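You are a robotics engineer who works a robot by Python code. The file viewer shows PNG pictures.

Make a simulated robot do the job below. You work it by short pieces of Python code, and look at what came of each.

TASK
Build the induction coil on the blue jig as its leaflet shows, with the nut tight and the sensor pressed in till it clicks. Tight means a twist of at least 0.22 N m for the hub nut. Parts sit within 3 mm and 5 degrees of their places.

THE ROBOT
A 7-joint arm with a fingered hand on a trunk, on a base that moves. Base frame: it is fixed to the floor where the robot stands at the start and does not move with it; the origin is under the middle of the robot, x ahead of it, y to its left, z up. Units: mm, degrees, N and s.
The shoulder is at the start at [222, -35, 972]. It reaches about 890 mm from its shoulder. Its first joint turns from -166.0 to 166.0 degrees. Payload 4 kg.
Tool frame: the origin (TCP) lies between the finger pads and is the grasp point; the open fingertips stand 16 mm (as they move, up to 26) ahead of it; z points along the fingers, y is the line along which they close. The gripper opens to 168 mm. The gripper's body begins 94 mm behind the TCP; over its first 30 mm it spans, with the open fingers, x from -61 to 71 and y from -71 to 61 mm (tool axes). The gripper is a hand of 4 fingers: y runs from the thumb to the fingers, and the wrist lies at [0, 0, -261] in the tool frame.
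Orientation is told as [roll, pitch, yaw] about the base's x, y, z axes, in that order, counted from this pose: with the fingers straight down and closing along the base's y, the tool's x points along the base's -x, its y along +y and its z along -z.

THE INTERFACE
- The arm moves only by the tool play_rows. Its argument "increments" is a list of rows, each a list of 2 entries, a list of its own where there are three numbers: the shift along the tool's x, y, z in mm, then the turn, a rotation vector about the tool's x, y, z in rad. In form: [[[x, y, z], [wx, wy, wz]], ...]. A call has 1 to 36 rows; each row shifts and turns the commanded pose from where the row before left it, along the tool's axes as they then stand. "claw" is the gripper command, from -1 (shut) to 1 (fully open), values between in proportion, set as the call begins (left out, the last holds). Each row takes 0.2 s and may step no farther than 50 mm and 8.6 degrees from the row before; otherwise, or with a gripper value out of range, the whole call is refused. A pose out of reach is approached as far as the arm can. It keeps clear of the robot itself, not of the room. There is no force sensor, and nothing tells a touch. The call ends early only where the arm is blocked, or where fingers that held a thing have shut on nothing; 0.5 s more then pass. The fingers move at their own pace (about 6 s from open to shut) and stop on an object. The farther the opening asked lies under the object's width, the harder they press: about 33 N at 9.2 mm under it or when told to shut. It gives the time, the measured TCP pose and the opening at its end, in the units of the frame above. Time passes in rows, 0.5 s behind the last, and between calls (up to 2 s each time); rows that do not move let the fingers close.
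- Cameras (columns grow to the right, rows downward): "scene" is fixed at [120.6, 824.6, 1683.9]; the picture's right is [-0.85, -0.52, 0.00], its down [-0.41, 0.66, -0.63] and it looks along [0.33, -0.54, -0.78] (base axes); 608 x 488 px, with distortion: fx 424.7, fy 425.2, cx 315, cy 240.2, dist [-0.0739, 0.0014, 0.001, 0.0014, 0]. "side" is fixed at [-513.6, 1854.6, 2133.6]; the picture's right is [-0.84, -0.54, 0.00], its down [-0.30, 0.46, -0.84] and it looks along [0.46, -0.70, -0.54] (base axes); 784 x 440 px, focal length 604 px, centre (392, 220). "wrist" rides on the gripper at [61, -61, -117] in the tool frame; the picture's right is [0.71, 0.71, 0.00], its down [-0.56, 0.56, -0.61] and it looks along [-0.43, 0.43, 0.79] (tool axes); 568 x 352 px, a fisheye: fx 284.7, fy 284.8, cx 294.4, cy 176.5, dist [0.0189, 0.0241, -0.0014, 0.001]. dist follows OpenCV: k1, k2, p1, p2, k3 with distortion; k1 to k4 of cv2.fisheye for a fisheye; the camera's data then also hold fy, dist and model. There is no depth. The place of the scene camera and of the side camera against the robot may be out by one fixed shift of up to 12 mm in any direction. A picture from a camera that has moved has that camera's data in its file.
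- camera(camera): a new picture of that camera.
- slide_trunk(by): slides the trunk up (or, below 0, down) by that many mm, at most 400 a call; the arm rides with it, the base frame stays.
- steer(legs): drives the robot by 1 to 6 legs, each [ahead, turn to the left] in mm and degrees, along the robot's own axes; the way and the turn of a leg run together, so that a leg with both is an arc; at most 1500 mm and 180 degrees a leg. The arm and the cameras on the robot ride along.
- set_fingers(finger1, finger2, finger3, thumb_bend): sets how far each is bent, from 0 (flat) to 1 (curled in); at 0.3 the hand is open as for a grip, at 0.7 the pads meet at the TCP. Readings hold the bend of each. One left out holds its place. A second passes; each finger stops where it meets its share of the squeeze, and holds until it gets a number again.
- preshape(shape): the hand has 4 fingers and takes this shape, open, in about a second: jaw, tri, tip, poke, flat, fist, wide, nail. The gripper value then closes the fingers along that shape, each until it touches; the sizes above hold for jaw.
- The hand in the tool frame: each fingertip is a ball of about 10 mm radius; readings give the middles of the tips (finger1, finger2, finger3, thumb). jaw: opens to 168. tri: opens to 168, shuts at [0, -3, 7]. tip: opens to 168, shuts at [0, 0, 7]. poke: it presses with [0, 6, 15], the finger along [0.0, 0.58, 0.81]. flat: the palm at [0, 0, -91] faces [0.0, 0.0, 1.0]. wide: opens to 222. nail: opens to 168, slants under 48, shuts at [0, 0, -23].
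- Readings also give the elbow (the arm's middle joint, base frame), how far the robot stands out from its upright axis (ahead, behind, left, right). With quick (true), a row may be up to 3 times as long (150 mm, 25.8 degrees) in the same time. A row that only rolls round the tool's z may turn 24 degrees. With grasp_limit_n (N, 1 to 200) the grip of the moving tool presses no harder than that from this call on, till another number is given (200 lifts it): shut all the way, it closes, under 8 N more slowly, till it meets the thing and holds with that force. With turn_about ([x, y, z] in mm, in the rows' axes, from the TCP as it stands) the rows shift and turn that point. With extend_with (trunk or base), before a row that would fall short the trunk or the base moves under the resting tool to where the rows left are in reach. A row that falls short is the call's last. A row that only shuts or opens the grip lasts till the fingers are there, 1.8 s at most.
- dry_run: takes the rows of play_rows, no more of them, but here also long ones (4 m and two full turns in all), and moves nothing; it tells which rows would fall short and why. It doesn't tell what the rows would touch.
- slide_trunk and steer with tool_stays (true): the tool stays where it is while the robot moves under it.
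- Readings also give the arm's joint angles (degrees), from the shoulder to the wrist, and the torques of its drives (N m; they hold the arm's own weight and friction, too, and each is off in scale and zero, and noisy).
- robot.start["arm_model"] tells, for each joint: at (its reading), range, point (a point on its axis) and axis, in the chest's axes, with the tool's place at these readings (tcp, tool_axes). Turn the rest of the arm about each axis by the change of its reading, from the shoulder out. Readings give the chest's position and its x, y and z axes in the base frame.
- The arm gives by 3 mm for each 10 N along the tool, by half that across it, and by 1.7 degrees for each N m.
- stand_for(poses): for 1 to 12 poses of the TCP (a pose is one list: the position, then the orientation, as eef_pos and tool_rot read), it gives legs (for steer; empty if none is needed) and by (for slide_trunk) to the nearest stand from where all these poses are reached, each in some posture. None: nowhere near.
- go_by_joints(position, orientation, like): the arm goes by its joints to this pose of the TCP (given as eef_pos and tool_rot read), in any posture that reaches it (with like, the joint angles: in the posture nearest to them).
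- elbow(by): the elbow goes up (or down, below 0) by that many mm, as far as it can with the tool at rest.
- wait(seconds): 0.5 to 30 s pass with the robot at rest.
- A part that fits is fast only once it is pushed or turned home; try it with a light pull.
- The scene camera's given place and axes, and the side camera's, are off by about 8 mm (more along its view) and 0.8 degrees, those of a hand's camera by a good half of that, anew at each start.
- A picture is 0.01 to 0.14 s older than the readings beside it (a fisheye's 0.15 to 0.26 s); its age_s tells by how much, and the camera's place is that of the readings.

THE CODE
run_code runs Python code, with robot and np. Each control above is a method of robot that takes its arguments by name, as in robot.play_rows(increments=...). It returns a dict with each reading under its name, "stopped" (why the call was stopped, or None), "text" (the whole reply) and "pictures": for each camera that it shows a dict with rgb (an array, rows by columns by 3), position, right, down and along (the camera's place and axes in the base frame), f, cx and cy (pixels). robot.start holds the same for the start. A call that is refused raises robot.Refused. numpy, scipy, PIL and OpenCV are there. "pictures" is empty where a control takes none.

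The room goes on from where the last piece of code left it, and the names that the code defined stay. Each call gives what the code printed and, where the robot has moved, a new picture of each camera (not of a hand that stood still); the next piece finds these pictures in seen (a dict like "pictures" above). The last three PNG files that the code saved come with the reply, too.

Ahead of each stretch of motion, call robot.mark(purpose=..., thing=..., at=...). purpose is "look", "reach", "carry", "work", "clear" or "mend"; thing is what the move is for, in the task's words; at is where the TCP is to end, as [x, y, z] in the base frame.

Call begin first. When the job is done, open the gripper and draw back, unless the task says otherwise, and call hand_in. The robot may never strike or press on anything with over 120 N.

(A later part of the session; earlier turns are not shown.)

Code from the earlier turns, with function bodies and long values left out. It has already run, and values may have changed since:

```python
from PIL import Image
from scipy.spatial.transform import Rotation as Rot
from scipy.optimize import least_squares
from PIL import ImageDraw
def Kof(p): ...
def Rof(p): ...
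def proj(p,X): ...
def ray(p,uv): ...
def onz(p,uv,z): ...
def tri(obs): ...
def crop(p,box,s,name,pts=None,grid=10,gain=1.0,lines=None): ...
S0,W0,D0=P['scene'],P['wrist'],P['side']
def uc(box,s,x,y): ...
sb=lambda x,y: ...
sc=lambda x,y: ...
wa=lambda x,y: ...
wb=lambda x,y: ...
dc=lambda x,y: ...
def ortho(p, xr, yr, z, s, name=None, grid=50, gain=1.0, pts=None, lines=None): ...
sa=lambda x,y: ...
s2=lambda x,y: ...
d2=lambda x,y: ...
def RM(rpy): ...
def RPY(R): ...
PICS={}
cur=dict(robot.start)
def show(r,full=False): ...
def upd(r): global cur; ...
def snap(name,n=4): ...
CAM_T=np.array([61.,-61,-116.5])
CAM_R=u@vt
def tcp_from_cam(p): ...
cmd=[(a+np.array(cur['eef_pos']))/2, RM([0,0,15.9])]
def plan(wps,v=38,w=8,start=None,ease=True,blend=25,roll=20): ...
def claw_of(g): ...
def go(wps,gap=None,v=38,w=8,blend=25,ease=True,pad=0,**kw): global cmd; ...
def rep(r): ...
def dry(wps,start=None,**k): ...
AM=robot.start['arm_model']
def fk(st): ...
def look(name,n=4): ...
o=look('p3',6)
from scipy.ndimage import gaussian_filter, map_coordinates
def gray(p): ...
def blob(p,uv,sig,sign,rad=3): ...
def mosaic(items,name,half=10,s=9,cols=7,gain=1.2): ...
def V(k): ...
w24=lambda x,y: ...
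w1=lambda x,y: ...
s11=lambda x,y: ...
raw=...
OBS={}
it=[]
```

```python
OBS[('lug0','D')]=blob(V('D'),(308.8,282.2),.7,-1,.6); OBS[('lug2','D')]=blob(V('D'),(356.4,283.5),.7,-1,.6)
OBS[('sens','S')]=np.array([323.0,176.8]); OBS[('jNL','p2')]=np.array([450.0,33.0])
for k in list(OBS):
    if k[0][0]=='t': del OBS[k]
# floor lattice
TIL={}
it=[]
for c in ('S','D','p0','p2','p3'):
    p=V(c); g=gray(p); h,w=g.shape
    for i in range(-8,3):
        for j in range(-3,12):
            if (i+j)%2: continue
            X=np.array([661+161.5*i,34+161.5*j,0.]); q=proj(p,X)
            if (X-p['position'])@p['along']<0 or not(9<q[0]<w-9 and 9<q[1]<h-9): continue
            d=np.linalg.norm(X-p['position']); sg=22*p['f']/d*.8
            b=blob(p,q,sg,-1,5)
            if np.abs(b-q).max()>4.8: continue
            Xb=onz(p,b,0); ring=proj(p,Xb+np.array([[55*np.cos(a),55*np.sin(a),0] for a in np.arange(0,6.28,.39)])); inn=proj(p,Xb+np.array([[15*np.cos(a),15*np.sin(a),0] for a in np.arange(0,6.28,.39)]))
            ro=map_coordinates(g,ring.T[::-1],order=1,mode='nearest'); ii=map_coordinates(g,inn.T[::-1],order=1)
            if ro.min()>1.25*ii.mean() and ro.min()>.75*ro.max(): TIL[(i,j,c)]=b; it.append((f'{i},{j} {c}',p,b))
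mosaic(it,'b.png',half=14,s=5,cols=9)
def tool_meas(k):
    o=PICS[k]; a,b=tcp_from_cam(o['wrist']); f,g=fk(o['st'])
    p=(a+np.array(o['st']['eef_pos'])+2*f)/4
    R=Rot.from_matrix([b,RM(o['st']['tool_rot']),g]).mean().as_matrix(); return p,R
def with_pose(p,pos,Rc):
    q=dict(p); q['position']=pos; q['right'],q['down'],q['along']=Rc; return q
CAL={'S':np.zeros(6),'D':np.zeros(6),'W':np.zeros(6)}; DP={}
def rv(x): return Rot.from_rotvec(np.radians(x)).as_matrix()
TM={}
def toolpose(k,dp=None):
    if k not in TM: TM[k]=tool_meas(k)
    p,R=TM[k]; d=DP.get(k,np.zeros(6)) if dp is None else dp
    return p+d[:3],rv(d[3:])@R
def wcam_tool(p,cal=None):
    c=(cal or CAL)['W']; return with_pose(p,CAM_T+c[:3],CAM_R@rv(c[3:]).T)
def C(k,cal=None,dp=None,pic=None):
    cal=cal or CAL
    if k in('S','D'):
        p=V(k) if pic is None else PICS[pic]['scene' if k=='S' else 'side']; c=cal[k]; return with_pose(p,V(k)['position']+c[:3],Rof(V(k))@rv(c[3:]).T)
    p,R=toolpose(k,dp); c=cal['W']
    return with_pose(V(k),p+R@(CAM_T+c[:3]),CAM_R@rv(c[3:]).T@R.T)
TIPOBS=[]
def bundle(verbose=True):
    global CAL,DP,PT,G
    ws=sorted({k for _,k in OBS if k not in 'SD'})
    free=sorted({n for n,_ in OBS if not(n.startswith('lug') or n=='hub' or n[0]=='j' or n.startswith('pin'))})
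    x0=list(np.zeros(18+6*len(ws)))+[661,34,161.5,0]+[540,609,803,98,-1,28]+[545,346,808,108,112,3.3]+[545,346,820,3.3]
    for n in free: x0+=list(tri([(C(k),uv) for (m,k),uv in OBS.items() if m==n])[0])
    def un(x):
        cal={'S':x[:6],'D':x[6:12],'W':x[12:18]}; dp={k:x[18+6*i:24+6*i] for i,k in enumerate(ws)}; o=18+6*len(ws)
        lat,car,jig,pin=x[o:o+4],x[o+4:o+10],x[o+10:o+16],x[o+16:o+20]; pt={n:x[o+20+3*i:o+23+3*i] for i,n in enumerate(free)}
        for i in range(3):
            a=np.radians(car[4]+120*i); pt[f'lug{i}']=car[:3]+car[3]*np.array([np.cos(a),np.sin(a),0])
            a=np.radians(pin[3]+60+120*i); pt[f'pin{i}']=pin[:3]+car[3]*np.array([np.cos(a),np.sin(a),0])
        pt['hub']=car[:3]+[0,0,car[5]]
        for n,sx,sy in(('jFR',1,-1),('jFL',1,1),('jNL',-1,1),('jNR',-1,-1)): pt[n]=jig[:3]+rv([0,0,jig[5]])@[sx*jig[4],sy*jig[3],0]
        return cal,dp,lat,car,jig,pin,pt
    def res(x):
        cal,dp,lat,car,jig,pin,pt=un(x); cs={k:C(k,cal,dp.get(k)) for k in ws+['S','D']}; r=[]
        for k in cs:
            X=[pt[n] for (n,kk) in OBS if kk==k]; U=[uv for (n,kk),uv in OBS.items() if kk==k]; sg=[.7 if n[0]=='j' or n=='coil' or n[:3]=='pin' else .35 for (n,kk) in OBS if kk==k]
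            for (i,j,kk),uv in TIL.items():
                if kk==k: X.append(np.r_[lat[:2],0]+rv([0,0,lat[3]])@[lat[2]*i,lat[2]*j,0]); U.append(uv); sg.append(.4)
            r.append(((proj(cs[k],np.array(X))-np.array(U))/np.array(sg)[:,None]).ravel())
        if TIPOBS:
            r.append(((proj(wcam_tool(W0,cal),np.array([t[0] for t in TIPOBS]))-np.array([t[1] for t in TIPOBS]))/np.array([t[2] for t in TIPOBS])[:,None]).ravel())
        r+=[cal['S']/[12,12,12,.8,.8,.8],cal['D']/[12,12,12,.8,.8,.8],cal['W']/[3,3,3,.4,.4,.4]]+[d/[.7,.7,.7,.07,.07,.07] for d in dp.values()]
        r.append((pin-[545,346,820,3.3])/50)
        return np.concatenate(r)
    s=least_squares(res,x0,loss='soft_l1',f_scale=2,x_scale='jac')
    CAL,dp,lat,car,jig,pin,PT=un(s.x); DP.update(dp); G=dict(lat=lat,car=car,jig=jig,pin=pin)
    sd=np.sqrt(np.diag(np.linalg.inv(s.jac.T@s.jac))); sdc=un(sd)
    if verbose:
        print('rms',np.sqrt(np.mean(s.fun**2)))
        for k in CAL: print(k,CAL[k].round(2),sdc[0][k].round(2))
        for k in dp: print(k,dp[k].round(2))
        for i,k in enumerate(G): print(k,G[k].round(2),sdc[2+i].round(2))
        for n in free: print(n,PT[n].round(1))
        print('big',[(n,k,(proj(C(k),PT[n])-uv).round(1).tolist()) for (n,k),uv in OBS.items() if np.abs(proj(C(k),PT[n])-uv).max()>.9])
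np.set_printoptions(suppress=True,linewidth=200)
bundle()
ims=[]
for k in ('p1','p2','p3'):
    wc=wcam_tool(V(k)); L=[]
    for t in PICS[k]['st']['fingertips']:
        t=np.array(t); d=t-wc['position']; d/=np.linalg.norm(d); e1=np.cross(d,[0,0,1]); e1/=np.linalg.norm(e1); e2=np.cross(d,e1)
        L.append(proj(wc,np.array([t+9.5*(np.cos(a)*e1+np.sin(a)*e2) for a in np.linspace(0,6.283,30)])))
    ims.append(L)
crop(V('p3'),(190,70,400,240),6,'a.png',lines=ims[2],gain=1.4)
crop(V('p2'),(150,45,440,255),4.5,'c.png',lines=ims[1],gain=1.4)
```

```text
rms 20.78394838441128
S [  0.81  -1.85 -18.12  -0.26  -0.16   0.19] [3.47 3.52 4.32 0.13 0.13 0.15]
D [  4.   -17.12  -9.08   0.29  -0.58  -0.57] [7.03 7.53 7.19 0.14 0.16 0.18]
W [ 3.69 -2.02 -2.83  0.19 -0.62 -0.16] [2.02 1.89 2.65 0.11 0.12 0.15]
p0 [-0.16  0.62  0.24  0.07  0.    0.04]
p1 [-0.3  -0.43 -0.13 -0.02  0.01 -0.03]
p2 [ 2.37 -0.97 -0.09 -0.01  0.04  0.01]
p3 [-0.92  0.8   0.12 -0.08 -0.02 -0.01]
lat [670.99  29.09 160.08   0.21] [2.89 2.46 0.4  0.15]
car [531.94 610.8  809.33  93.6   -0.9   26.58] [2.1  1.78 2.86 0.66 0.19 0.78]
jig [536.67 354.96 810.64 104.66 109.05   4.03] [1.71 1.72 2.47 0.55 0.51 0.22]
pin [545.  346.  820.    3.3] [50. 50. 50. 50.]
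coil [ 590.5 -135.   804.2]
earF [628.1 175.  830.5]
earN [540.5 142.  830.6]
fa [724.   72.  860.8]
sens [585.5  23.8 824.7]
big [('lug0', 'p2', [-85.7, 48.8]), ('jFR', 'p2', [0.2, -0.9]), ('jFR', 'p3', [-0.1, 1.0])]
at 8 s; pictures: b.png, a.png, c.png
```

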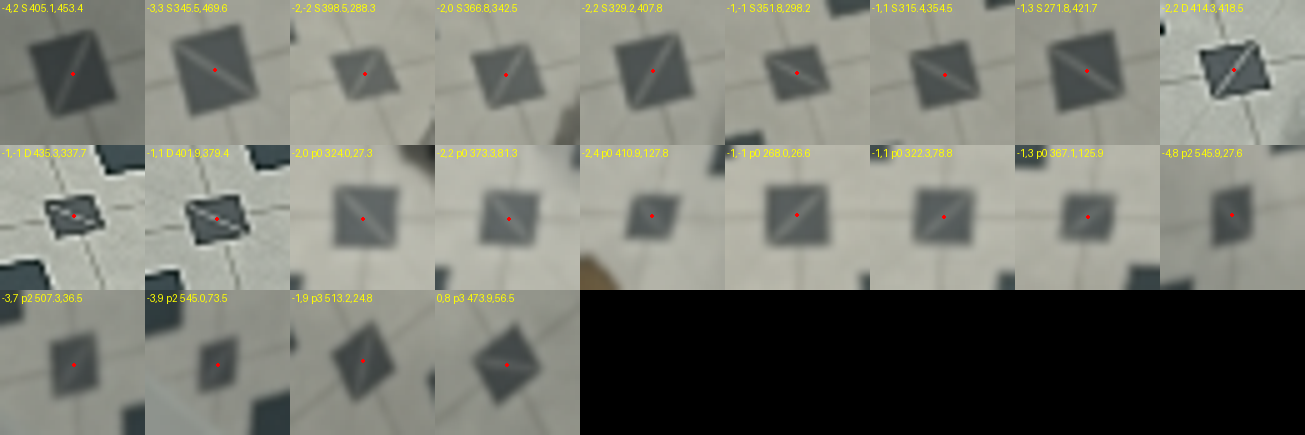

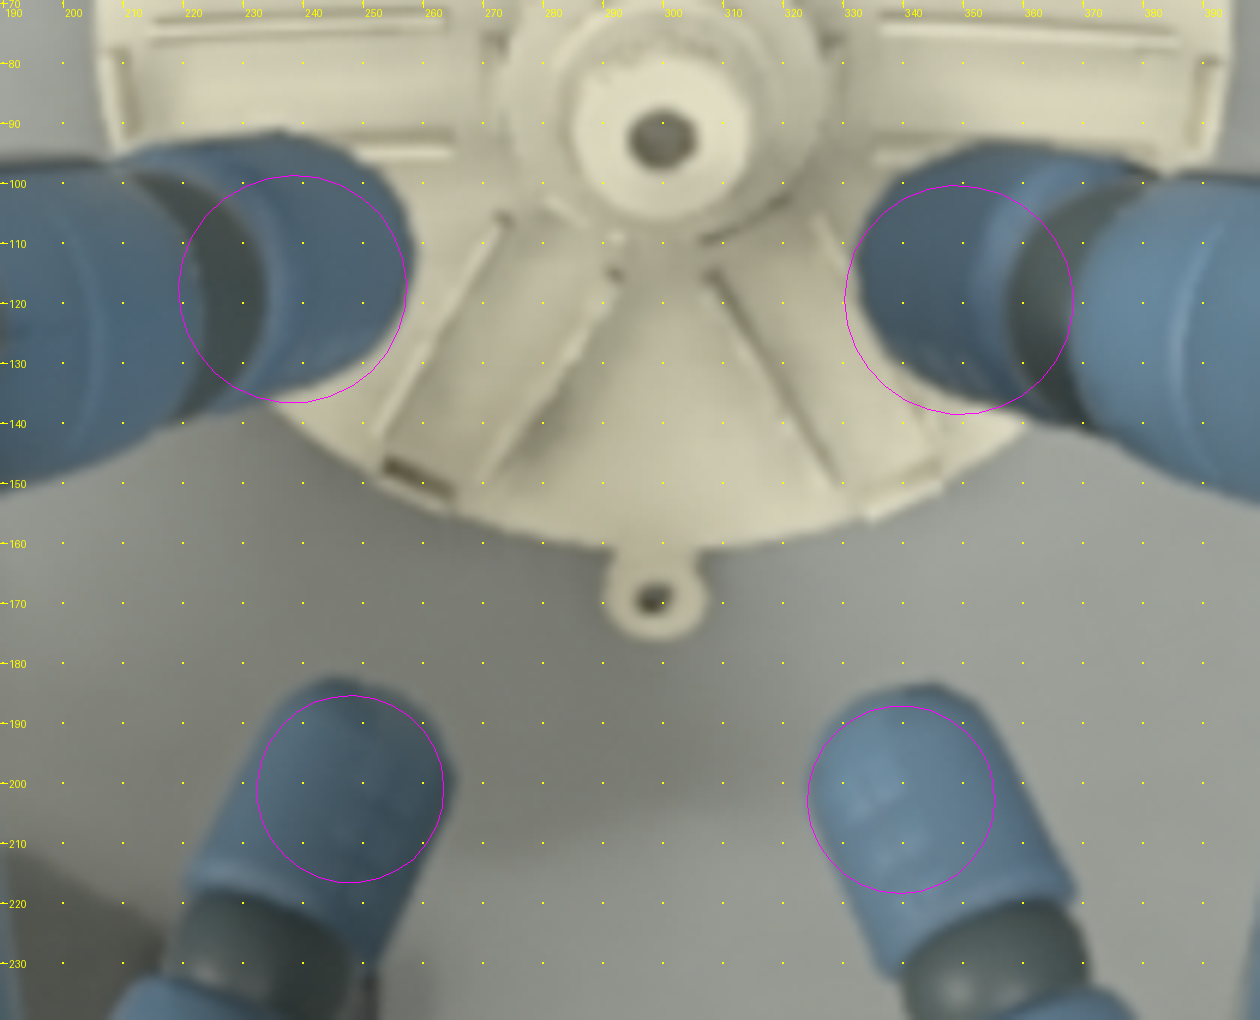

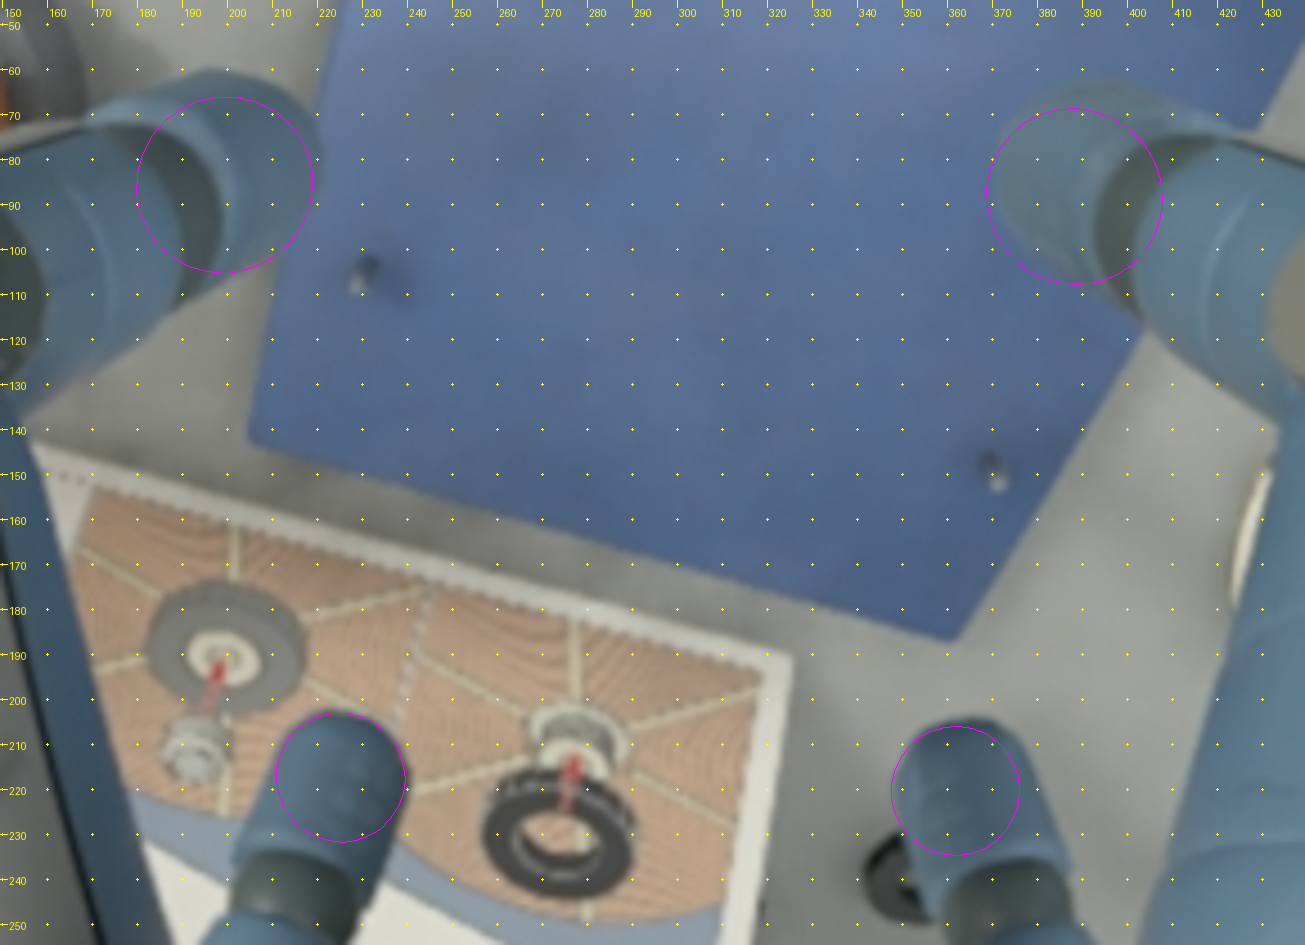

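```python
OBS[('lug1','p2')]=OBS.pop(('lug0','p2'))
TIPOBS=[([0,-39.3,6.5],(239.5,113.5),1.5),([39.3,0,6.5],(351.5,115.3),1.5),([-39.3,0,6.5],(248.8,199.5),1.5),([0,39.3,6.5],(340.5,200.5),1.5),
([0,-63.8,7],(200.5,82),1.5),([63.8,0,7],(390.5,84.5),1.5),([-63.8,0,7],(225,216.8),1.5),([0,63.8,7],(363,218.7),1.5)]
for n,k,uv in [('pin2','p2',(229,108)),('pin0','p2',(371.2,151.8)),('pin1','p3',(22.5,23.5)),('pin2','p3',(33.5,155.3)),('pin2','p1',(348,173.5)),('pin2','p0',(347,260.5))]:
    OBS[(n,k)]=blob(V(k),uv,1.1,1,1.2)
bundle()
it=[]
for n in('pin0','pin1','pin2'):
    for k in('S','D','p0','p1','p2','p3'):
        q=proj(C(k),[PT[n],np.r_[PT[n][:2],G['jig'][2]]])
        if 0<q[0,0]<568 and -5<q[0,1]<352: it.append((n+' '+k,V(k),q))
mosaic(it,'b.png',half=8,s=12,cols=6)
def circ(c,r,z=None,n=48):
    a=np.linspace(0,2*np.pi,n); return np.c_[c[0]+r*np.cos(a),c[1]+r*np.sin(a),np.full(n,c[2] if z is None else z)]
c=G['car']; c3=C('p3')
crop(V('p3'),(190,0,410,180),6,'a.png',lines=[proj(c3,circ(c,11,c[2]+c[5])),proj(c3,circ(c,84,c[2]))],gain=.7)
ortho(c3,(440,650),(505,715),c[2],5,'c.png',grid=10,gain=.6)
```

```text
rms 0.4105559239065656
S [  3.22  -2.88 -16.64  -0.17  -0.05   0.25] [2.47 2.33 2.46 0.12 0.13 0.11]
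D [ 0.64 -8.91 -9.52  0.17 -0.59 -0.52] [6.05 5.41 5.11 0.12 0.15 0.15]
W [ 1.66 -1.09 -2.43  0.19 -0.57 -0.35] [0.49 0.49 0.82 0.09 0.11 0.1 ]
p0 [0.05 0.55 0.41 0.09 0.   0.01]
p1 [-0.27 -0.34 -0.05 -0.01  0.01 -0.04]
p2 [ 0.65 -0.21 -0.19 -0.02 -0.01  0.02]
p3 [-0.41  0.06  0.14 -0.06  0.02  0.01]
lat [670.89  31.42 159.95   0.32] [2.15 1.84 0.26 0.11]
car [536.3  609.74 803.42  95.77  -0.73  26.86] [0.86 0.73 1.09 0.32 0.15 0.76]
jig [537.17 356.23 810.53 104.55 109.07   4.25] [0.79 0.73 1.07 0.48 0.44 0.18]
pin [537.55 356.45 824.69   4.37] [0.8  0.81 1.07 0.32]
coil [ 591.7 -133.3  804.5]
earF [628.8 176.4 830.9]
earN [541.3 143.5 830.4]
fa [725.   74.1 860.5]
sens [586.7  25.5 824.4]
big []
at 8 s; pictures: b.png, a.png, c.png
```

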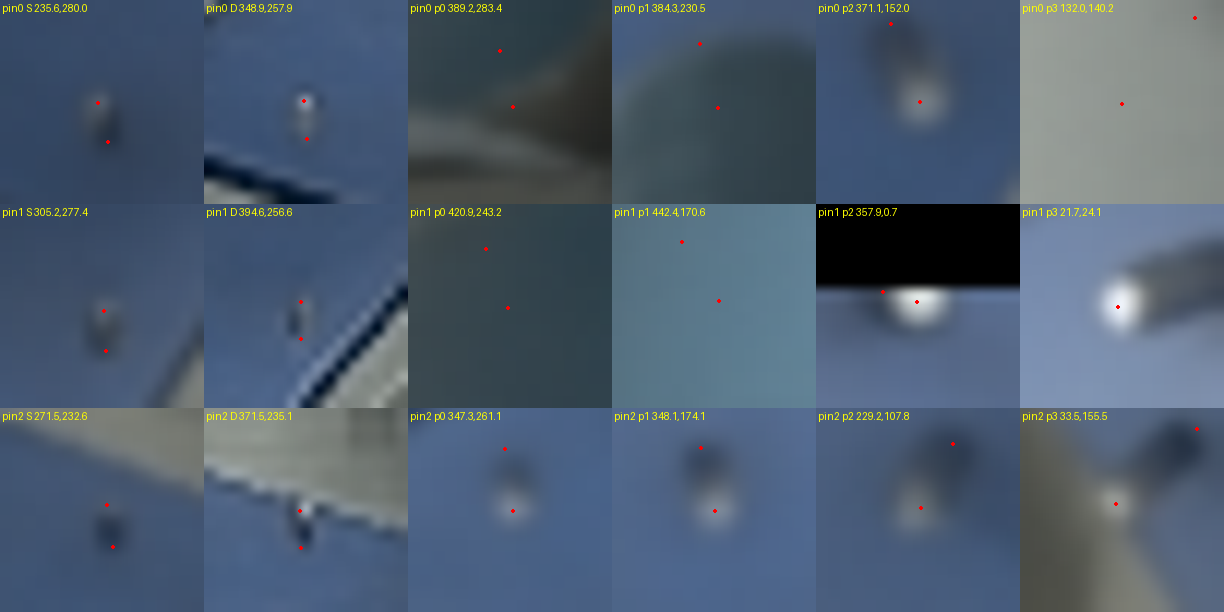

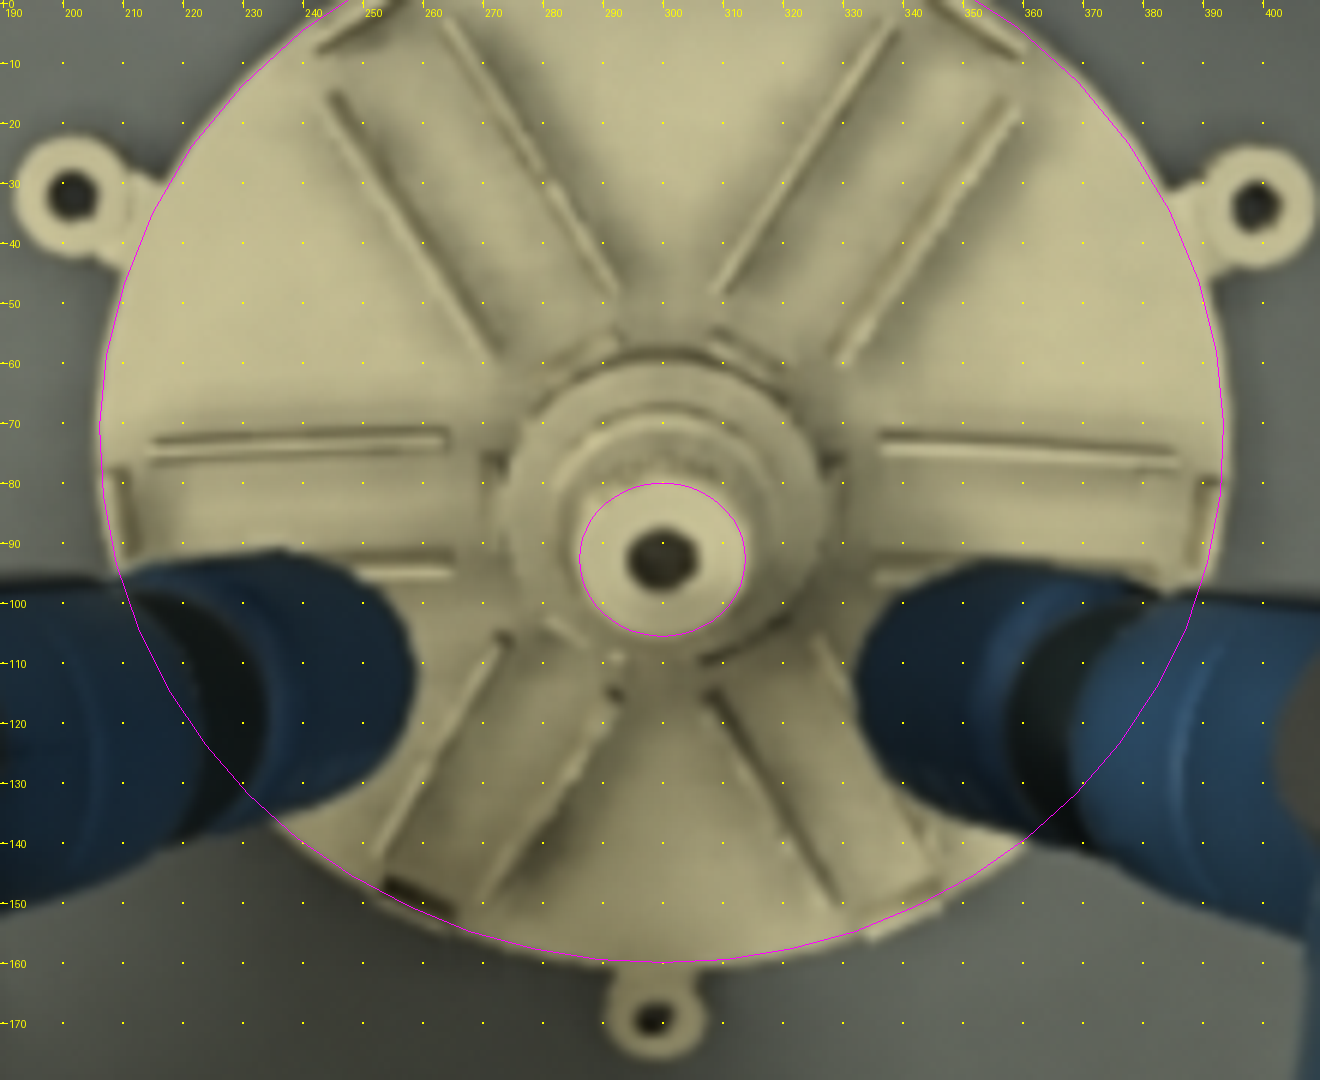

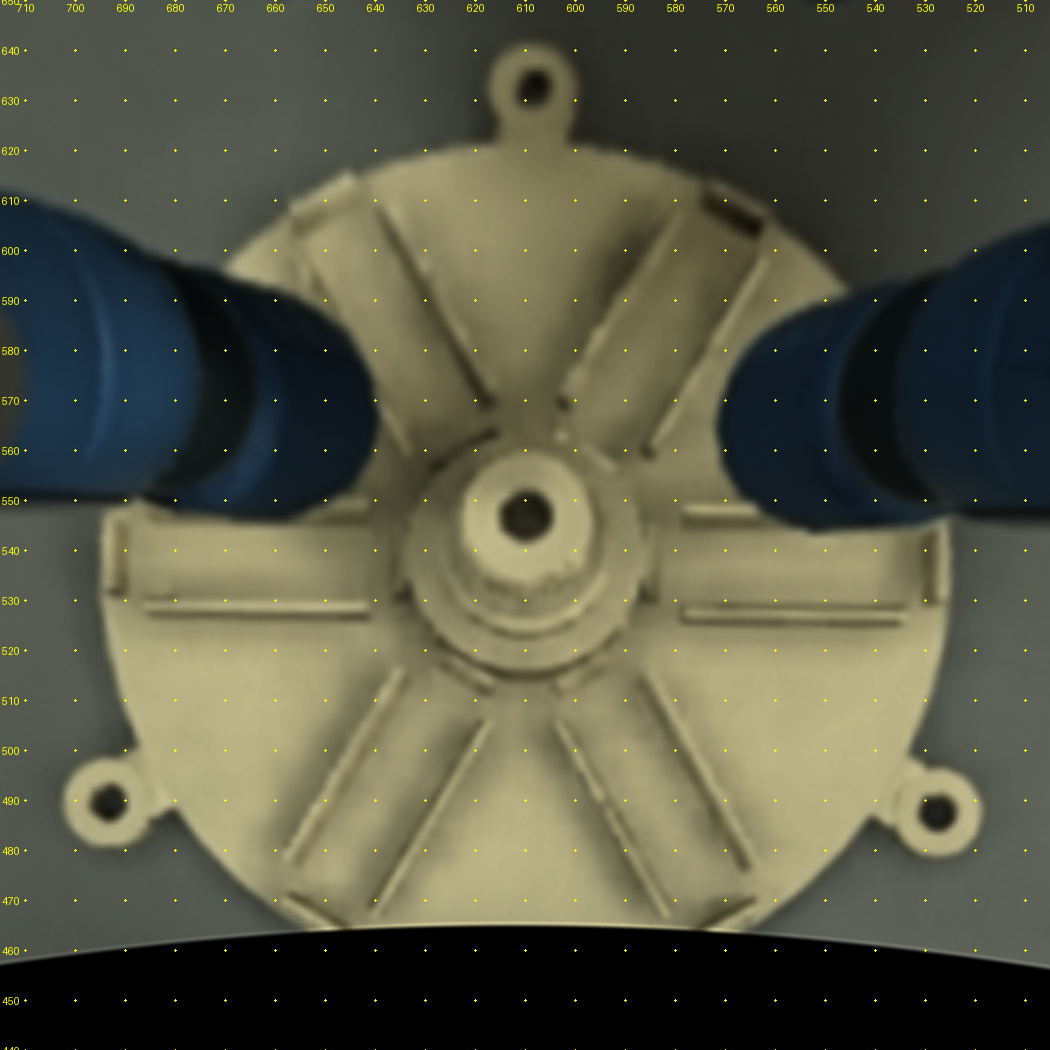

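```python
print(toolpose('p2')[0],toolpose('p3')[0])
cmd[0]=cmd[0]+np.array([-1.6,-1.0,0.4])
go([([536.3,609.7,860],None),([536.3,609.7,830],None)],gap=44,v=22)
o=look('p4',4)
c4=C('p4'); c=G['car']
crop(o['wrist'],(100,0,490,240),3.4,'a.png',grid=20,pts=proj(c4,[PT[n] for n in('lug0','lug1','lug2','hub')]))
```

```text
[533.33643134 329.27353966 976.11182193] [540.28882493 606.81066018 925.19169849]
t 9.7 cmd [536.3 609.7 830. ] [  0.   0. -46.] | eef [535.9 609.9 829.6] [  0.   -0.2 -46. ] | 
   gap 43.6 bend [0.6  0.6  0.6  0.59] tips [[30.4, 0.2, 7.1], [-0.3, 30.6, 6.6], [-30.7, 0.2, 6.3], [0.3, -30.7, 6.4]] 
   q [-57.8, 18.0, 36.9, 91.3, 0.3, 51.9, 11.5] tau [-0.04, 0.13, -19.27, -7.74, 0.02, -0.1, -0.12] chest z 1052.7 STOP None
   p4 cam [536.4 609.  830.8] [ -0.07  -0.16 -45.97] fk [537.1 609.  831.2] [ -0.07  -0.21 -46.05]
at 10 s; pictures: scene, wrist, side, a.png
```

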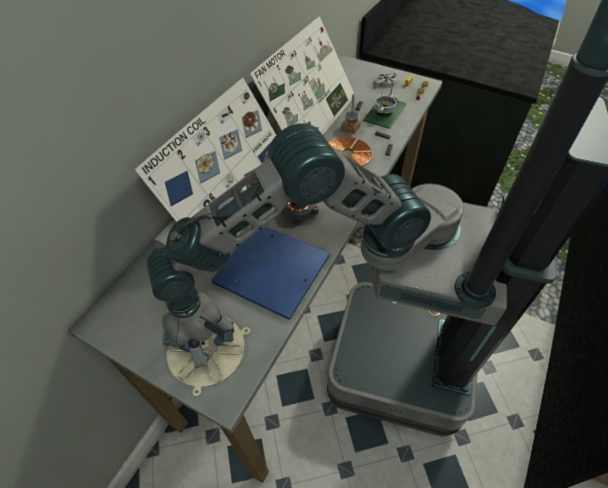

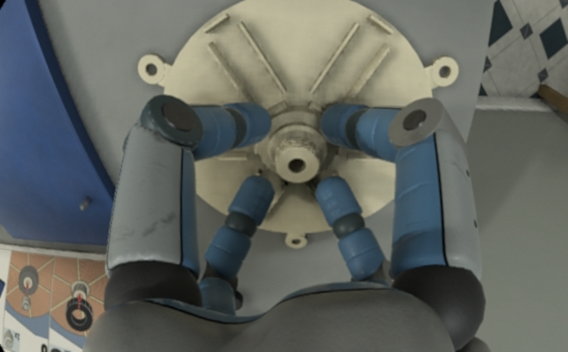

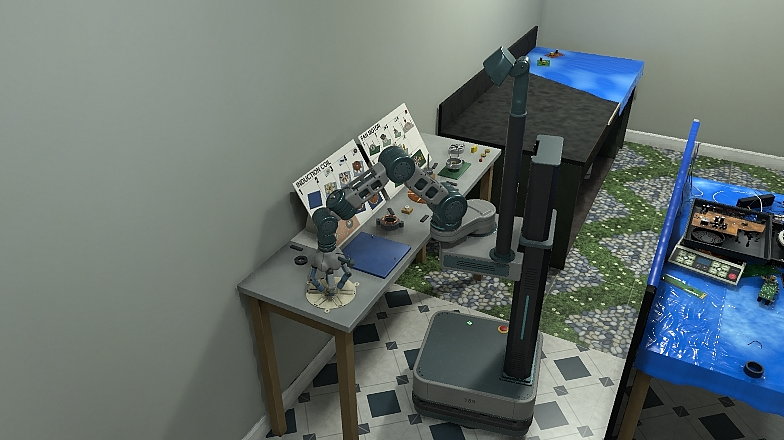

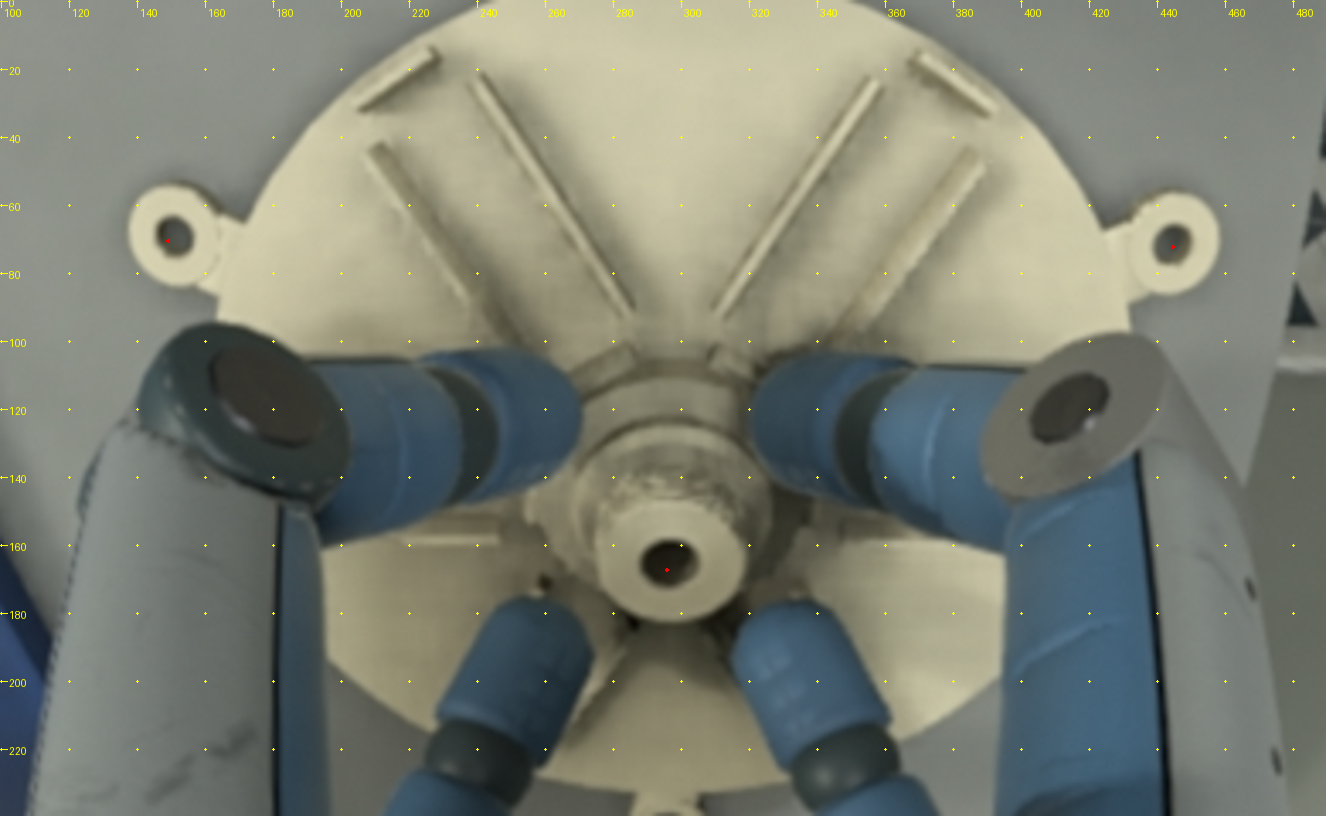

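```python
for n,uv,sg in [('lug2',(151,69),3.5),('lug1',(444.5,71.3),3.5),('lug0',(296,242),2),('hub',(296.3,165),5)]: OBS[(n,'p4')]=blob(V('p4'),uv,sg,-1,2)
bundle()
Z=[[0,0,0],[0,0,0]]
def grip(gap,n=1,**kw):
    r=upd(robot.play_rows(increments=[Z]*n,claw=claw_of(gap),**kw)); rep(r); return r
grip(0,grasp_limit_n=20)
o=look('p5',4)
c5=C('p5')
crop(o['wrist'],(100,0,490,260),3.4,'a.png',grid=20,pts=proj(c5,[PT[n] for n in('lug0','lug1','lug2','hub')]))
```

```text
rms 0.44672926016627024
S [  3.13  -1.67 -17.17  -0.25  -0.04   0.25] [2.39 2.15 2.38 0.11 0.12 0.11]
D [  0.8   -6.96 -11.43   0.09  -0.57  -0.52] [5.96 5.11 5.   0.11 0.15 0.15]
W [ 1.63 -0.96 -2.62  0.26 -0.55 -0.36] [0.47 0.49 0.81 0.08 0.1  0.09]
p0 [0.1  0.53 0.5  0.11 0.   0.01]
p1 [-0.33 -0.3  -0.05 -0.01  0.01 -0.04]
p2 [ 0.65 -0.21 -0.34 -0.01 -0.    0.01]
p3 [-0.56  0.14 -0.24 -0.05  0.01 -0.  ]
p4 [ 0.14 -0.12  0.56 -0.03  0.03  0.02]
lat [670.45  30.45 159.95   0.34] [1.99 1.77 0.25 0.1 ]
car [536.19 609.76 802.76  95.87  -0.77  26.34] [0.73 0.57 1.   0.32 0.12 0.38]
jig [537.02 356.14 810.15 104.63 109.11   4.26] [0.73 0.69 1.03 0.48 0.44 0.18]
pin [537.35 356.32 824.41   4.38] [0.74 0.76 1.04 0.32]
coil [ 591.6 -133.5  804.7]
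earF [628.8 176.3 830.6]
earN [541.2 143.3 830.3]
fa [725.   73.9 860.3]
sens [586.6  25.3 824.4]
big []
t 11.4 cmd [536.3 609.7 830. ] [  0.   0. -46.] | eef [537.2 608.8 831.1] [  0.   -0.2 -46. ] | 
   gap 19.8 bend [0.65 0.66 0.67 0.65] tips [[22.1, -0.1, 6.9], [0.0, 19.7, 5.8], [-16.8, -0.2, 5.9], [0.6, -18.0, 6.2]] 
   q [-57.8, 18.0, 36.8, 91.3, 0.3, 52.0, 11.5] tau [0.07, -0.02, -17.96, -7.98, -0.34, -0.14, -0.1] chest z 1052.7 STOP None
   p5 cam [536.7 608.4 831.8] [ -0.12  -0.27 -46.  ] fk [537.1 608.7 832.1] [ -0.06  -0.2  -46.05]
at 11 s; pictures: scene, wrist, side, a.png
```

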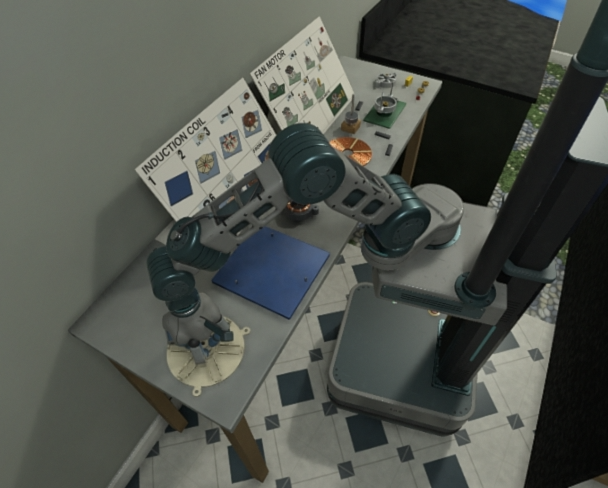

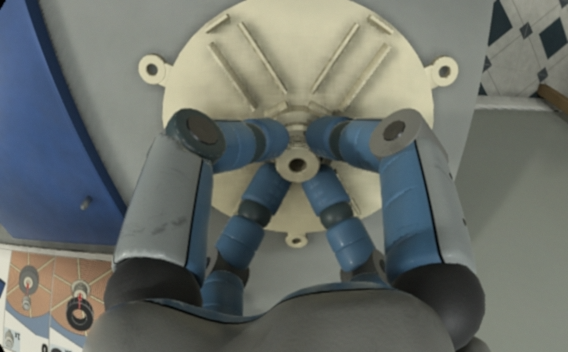

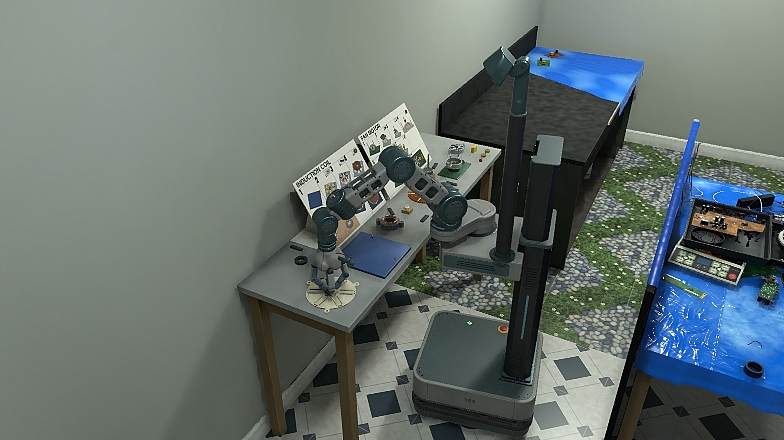

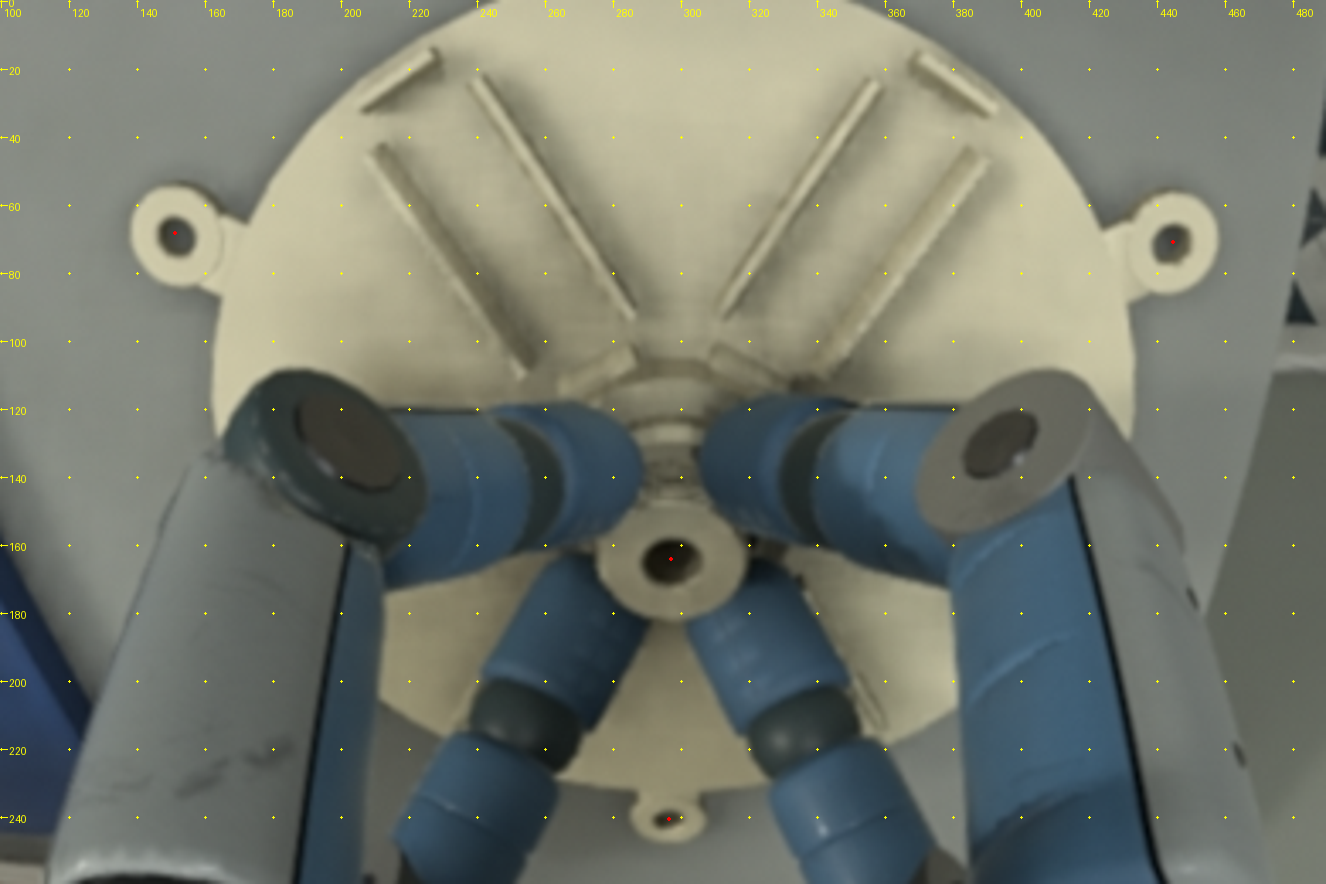

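```python
robot.mark(purpose='carry',thing='coil carrier',at=[537.4,356.3,841])
p5,R5=toolpose('p5'); off=R5.T@(np.r_[G['car'][:2],800]-p5); print(off)
Rg=RM([0,0,19.15]); tgt=np.r_[G['pin'][:2],835]-Rg@off; print(tgt)
go([([536.3,609.7,882],None),([537,400,882],[0,0,14]),(tgt,Rg)],v=28,w=8,blend=35)
o=look('p6',6)
c6=C('p6')
crop(o['wrist'],(100,0,490,260),3.4,'a.png',grid=20,pts=proj(c6,[PT[n] for n in('pin0','pin1','pin2')]))
```

```text
[ 1.49657085  0.19426792 31.76756056]
[538.82977581 356.62748774 866.76756056]
t 14.5 cmd [538.8 356.6 866.8] [ 0.    0.   19.15] | eef [538.1 358.8 866.3] [ 0.3 -0.2 19.2] | 
   gap 19.7 bend [0.65 0.66 0.67 0.65] tips [[19.3, 0.1, 6.0], [0.0, 17.9, 5.8], [-16.3, 0.0, 6.1], [0.0, -17.0, 6.0]] 
   q [-36.2, 17.3, -4.8, 142.7, -0.3, 41.9, -74.1] tau [-0.59, 0.1, -7.16, -7.9, 0.01, 0.07, -0.05] chest z 1052.4 STOP None
   p6 cam [538.  357.2 867.4] [ 0.23 -0.12 19.04] fk [538.5 357.9 867.6] [ 0.27 -0.12 19.09]
at 14 s; pictures: scene, wrist, side, a.png
```

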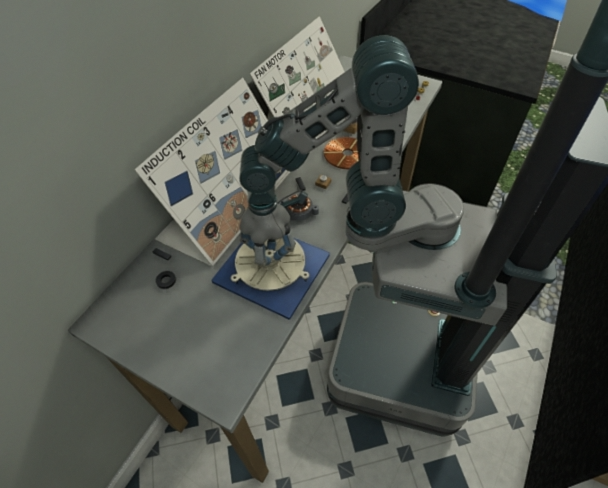

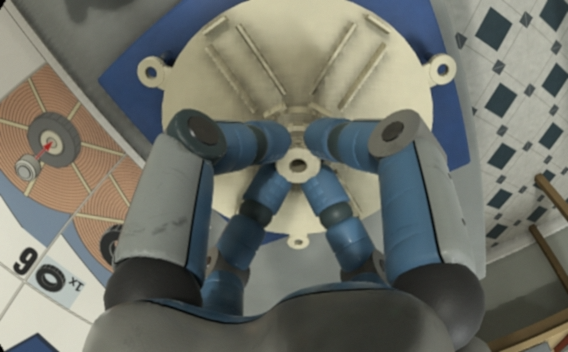

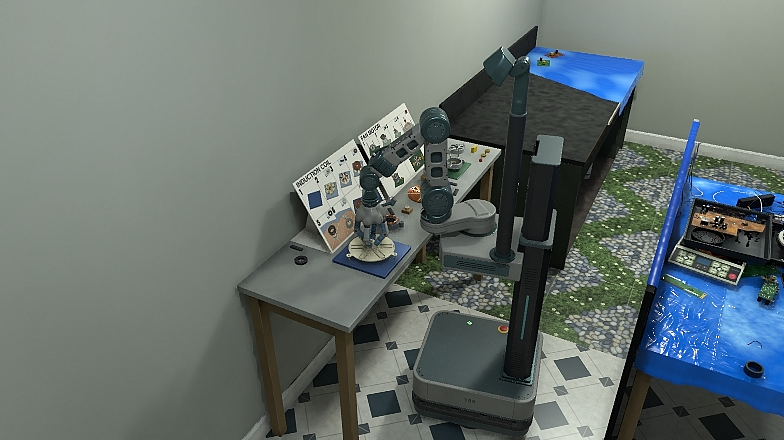

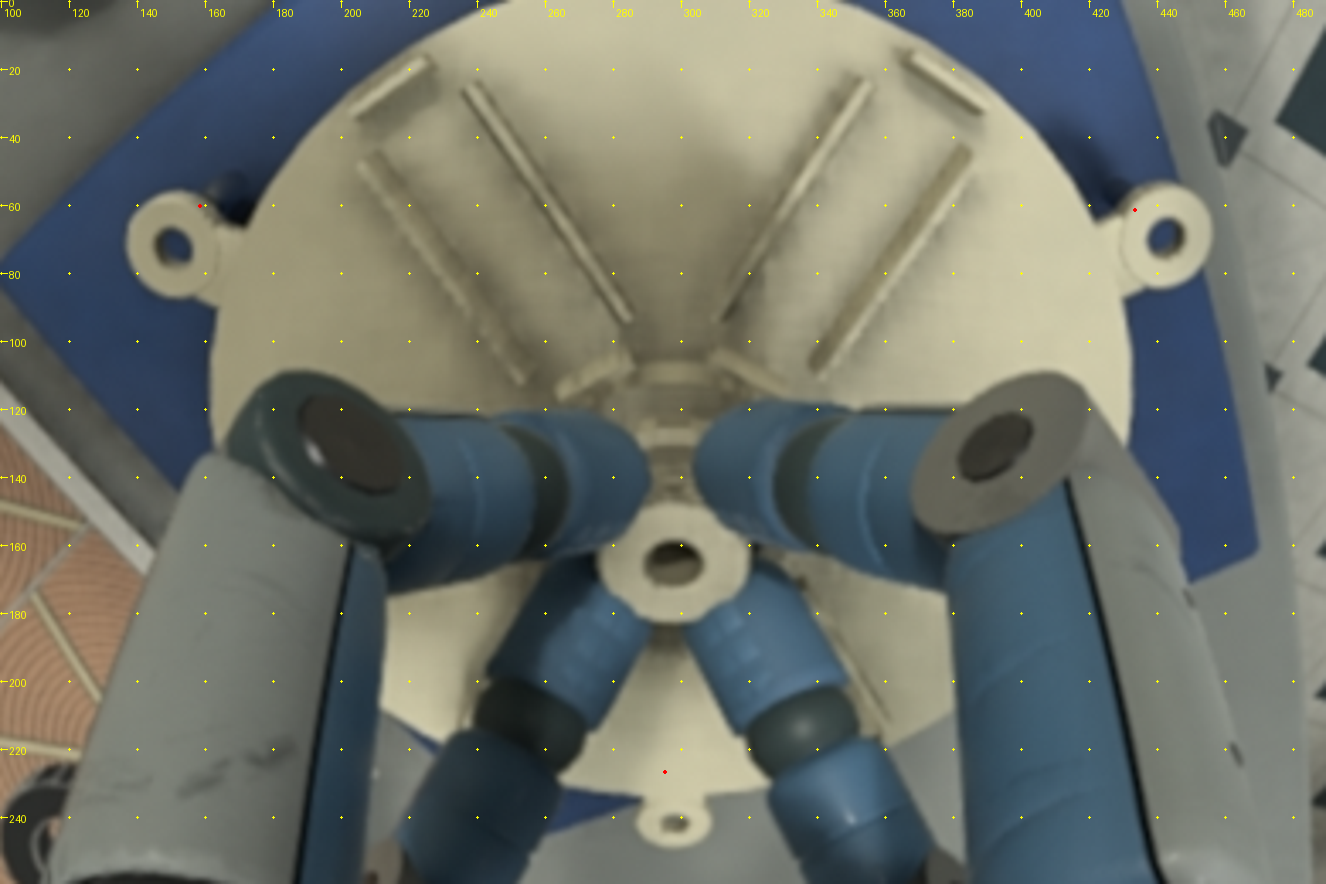

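```python
def edge_pts(p,img,X,Xn,rad=4,sign=0,thr=1.5):
    # X: 3D edge points, Xn: the same points shifted a little along the edge
    q=proj(p,X); t=proj(p,Xn)-q; t/=np.linalg.norm(t,axis=1)[:,None]; n=np.c_[t[:,1],-t[:,0]]
    s=np.arange(-rad,rad+.01,.1); P_=q[:,None]+s[None,:,None]*n[:,None]
    val=map_coordinates(img,[P_[...,1],P_[...,0]],order=3,mode='nearest'); g=np.gradient(val,.1,axis=1)
    g=np.abs(g) if sign==0 else g*sign
    i=g.argmax(1); h,w=img.shape
    ok=(i>2)&(i<len(s)-3)&(g.max(1)>thr)&(q[:,0]>2)&(q[:,0]<w-3)&(q[:,1]>2)&(q[:,1]<h-3)
    return q+s[i][:,None]*n,n,ok
for n,uv in[('jFR',(97.6,80.3)),('jNL',(470,161.2))]: OBS[(n,'p6')]=np.array(uv)
mosaic([(n,V('p6'),[OBS[(n,'p6')],proj(C('p6'),PT[n])]) for n in('jFR','jNL')]+[(n,V('p6'),proj(C('p6'),[np.r_[PT[n][:2],810.2],PT[n]])) for n in('pin1','pin2')],'b.png',half=12,s=12,cols=4,gain=1.8)
bundle(False); print(DP['p6'].round(2),G['pin'].round(2))
c6=C('p6'); cs=C('S',pic='p6')
uvw=[blob(V('p6'),uv,sg,-1,2) for uv,sg in[((298,241.8),2),((442.3,69.3),3.5),((150.5,71.8),3.5),((297.8,165.2),5)]]
def carpts(x):
    L=[[95.87*np.cos(a),95.87*np.sin(a),0] for a in np.radians([0,120,240])]+[[0,0,26.34]]
    return x[:3]+Rot.from_euler('zxy',[x[5],x[3],x[4]],degrees=True).apply(L)
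s=least_squares(lambda x:(proj(c6,carpts(x))-uvw).ravel(),[537,356,838,0,0,64]); print(s.x.round(2),s.fun.round(2))
L=carpts(s.x)
for i in range(3): print((L[i]-PT[f'pin{i}']).round(2))
crop(cs,(215,220,325,310),10,'a.png',pts=proj(cs,list(L)+[PT[f'pin{i}'] for i in range(3)]),grid=0,gain=1.4)
```

```text
[ 0.61 -0.3   0.21 -0.   -0.01 -0.03] [537.03 356.32 824.49   4.41]
[537.56 358.19 838.43   0.44  -0.65  65.22] [-0.37 -0.03  0.05 -0.37  0.26  0.02  0.04  0.33]
[-0.71  2.46 15.05]
[ 0.64  0.52 12.79]
[ 1.66  2.65 13.96]
at 14 s; pictures: b.png, a.png
```

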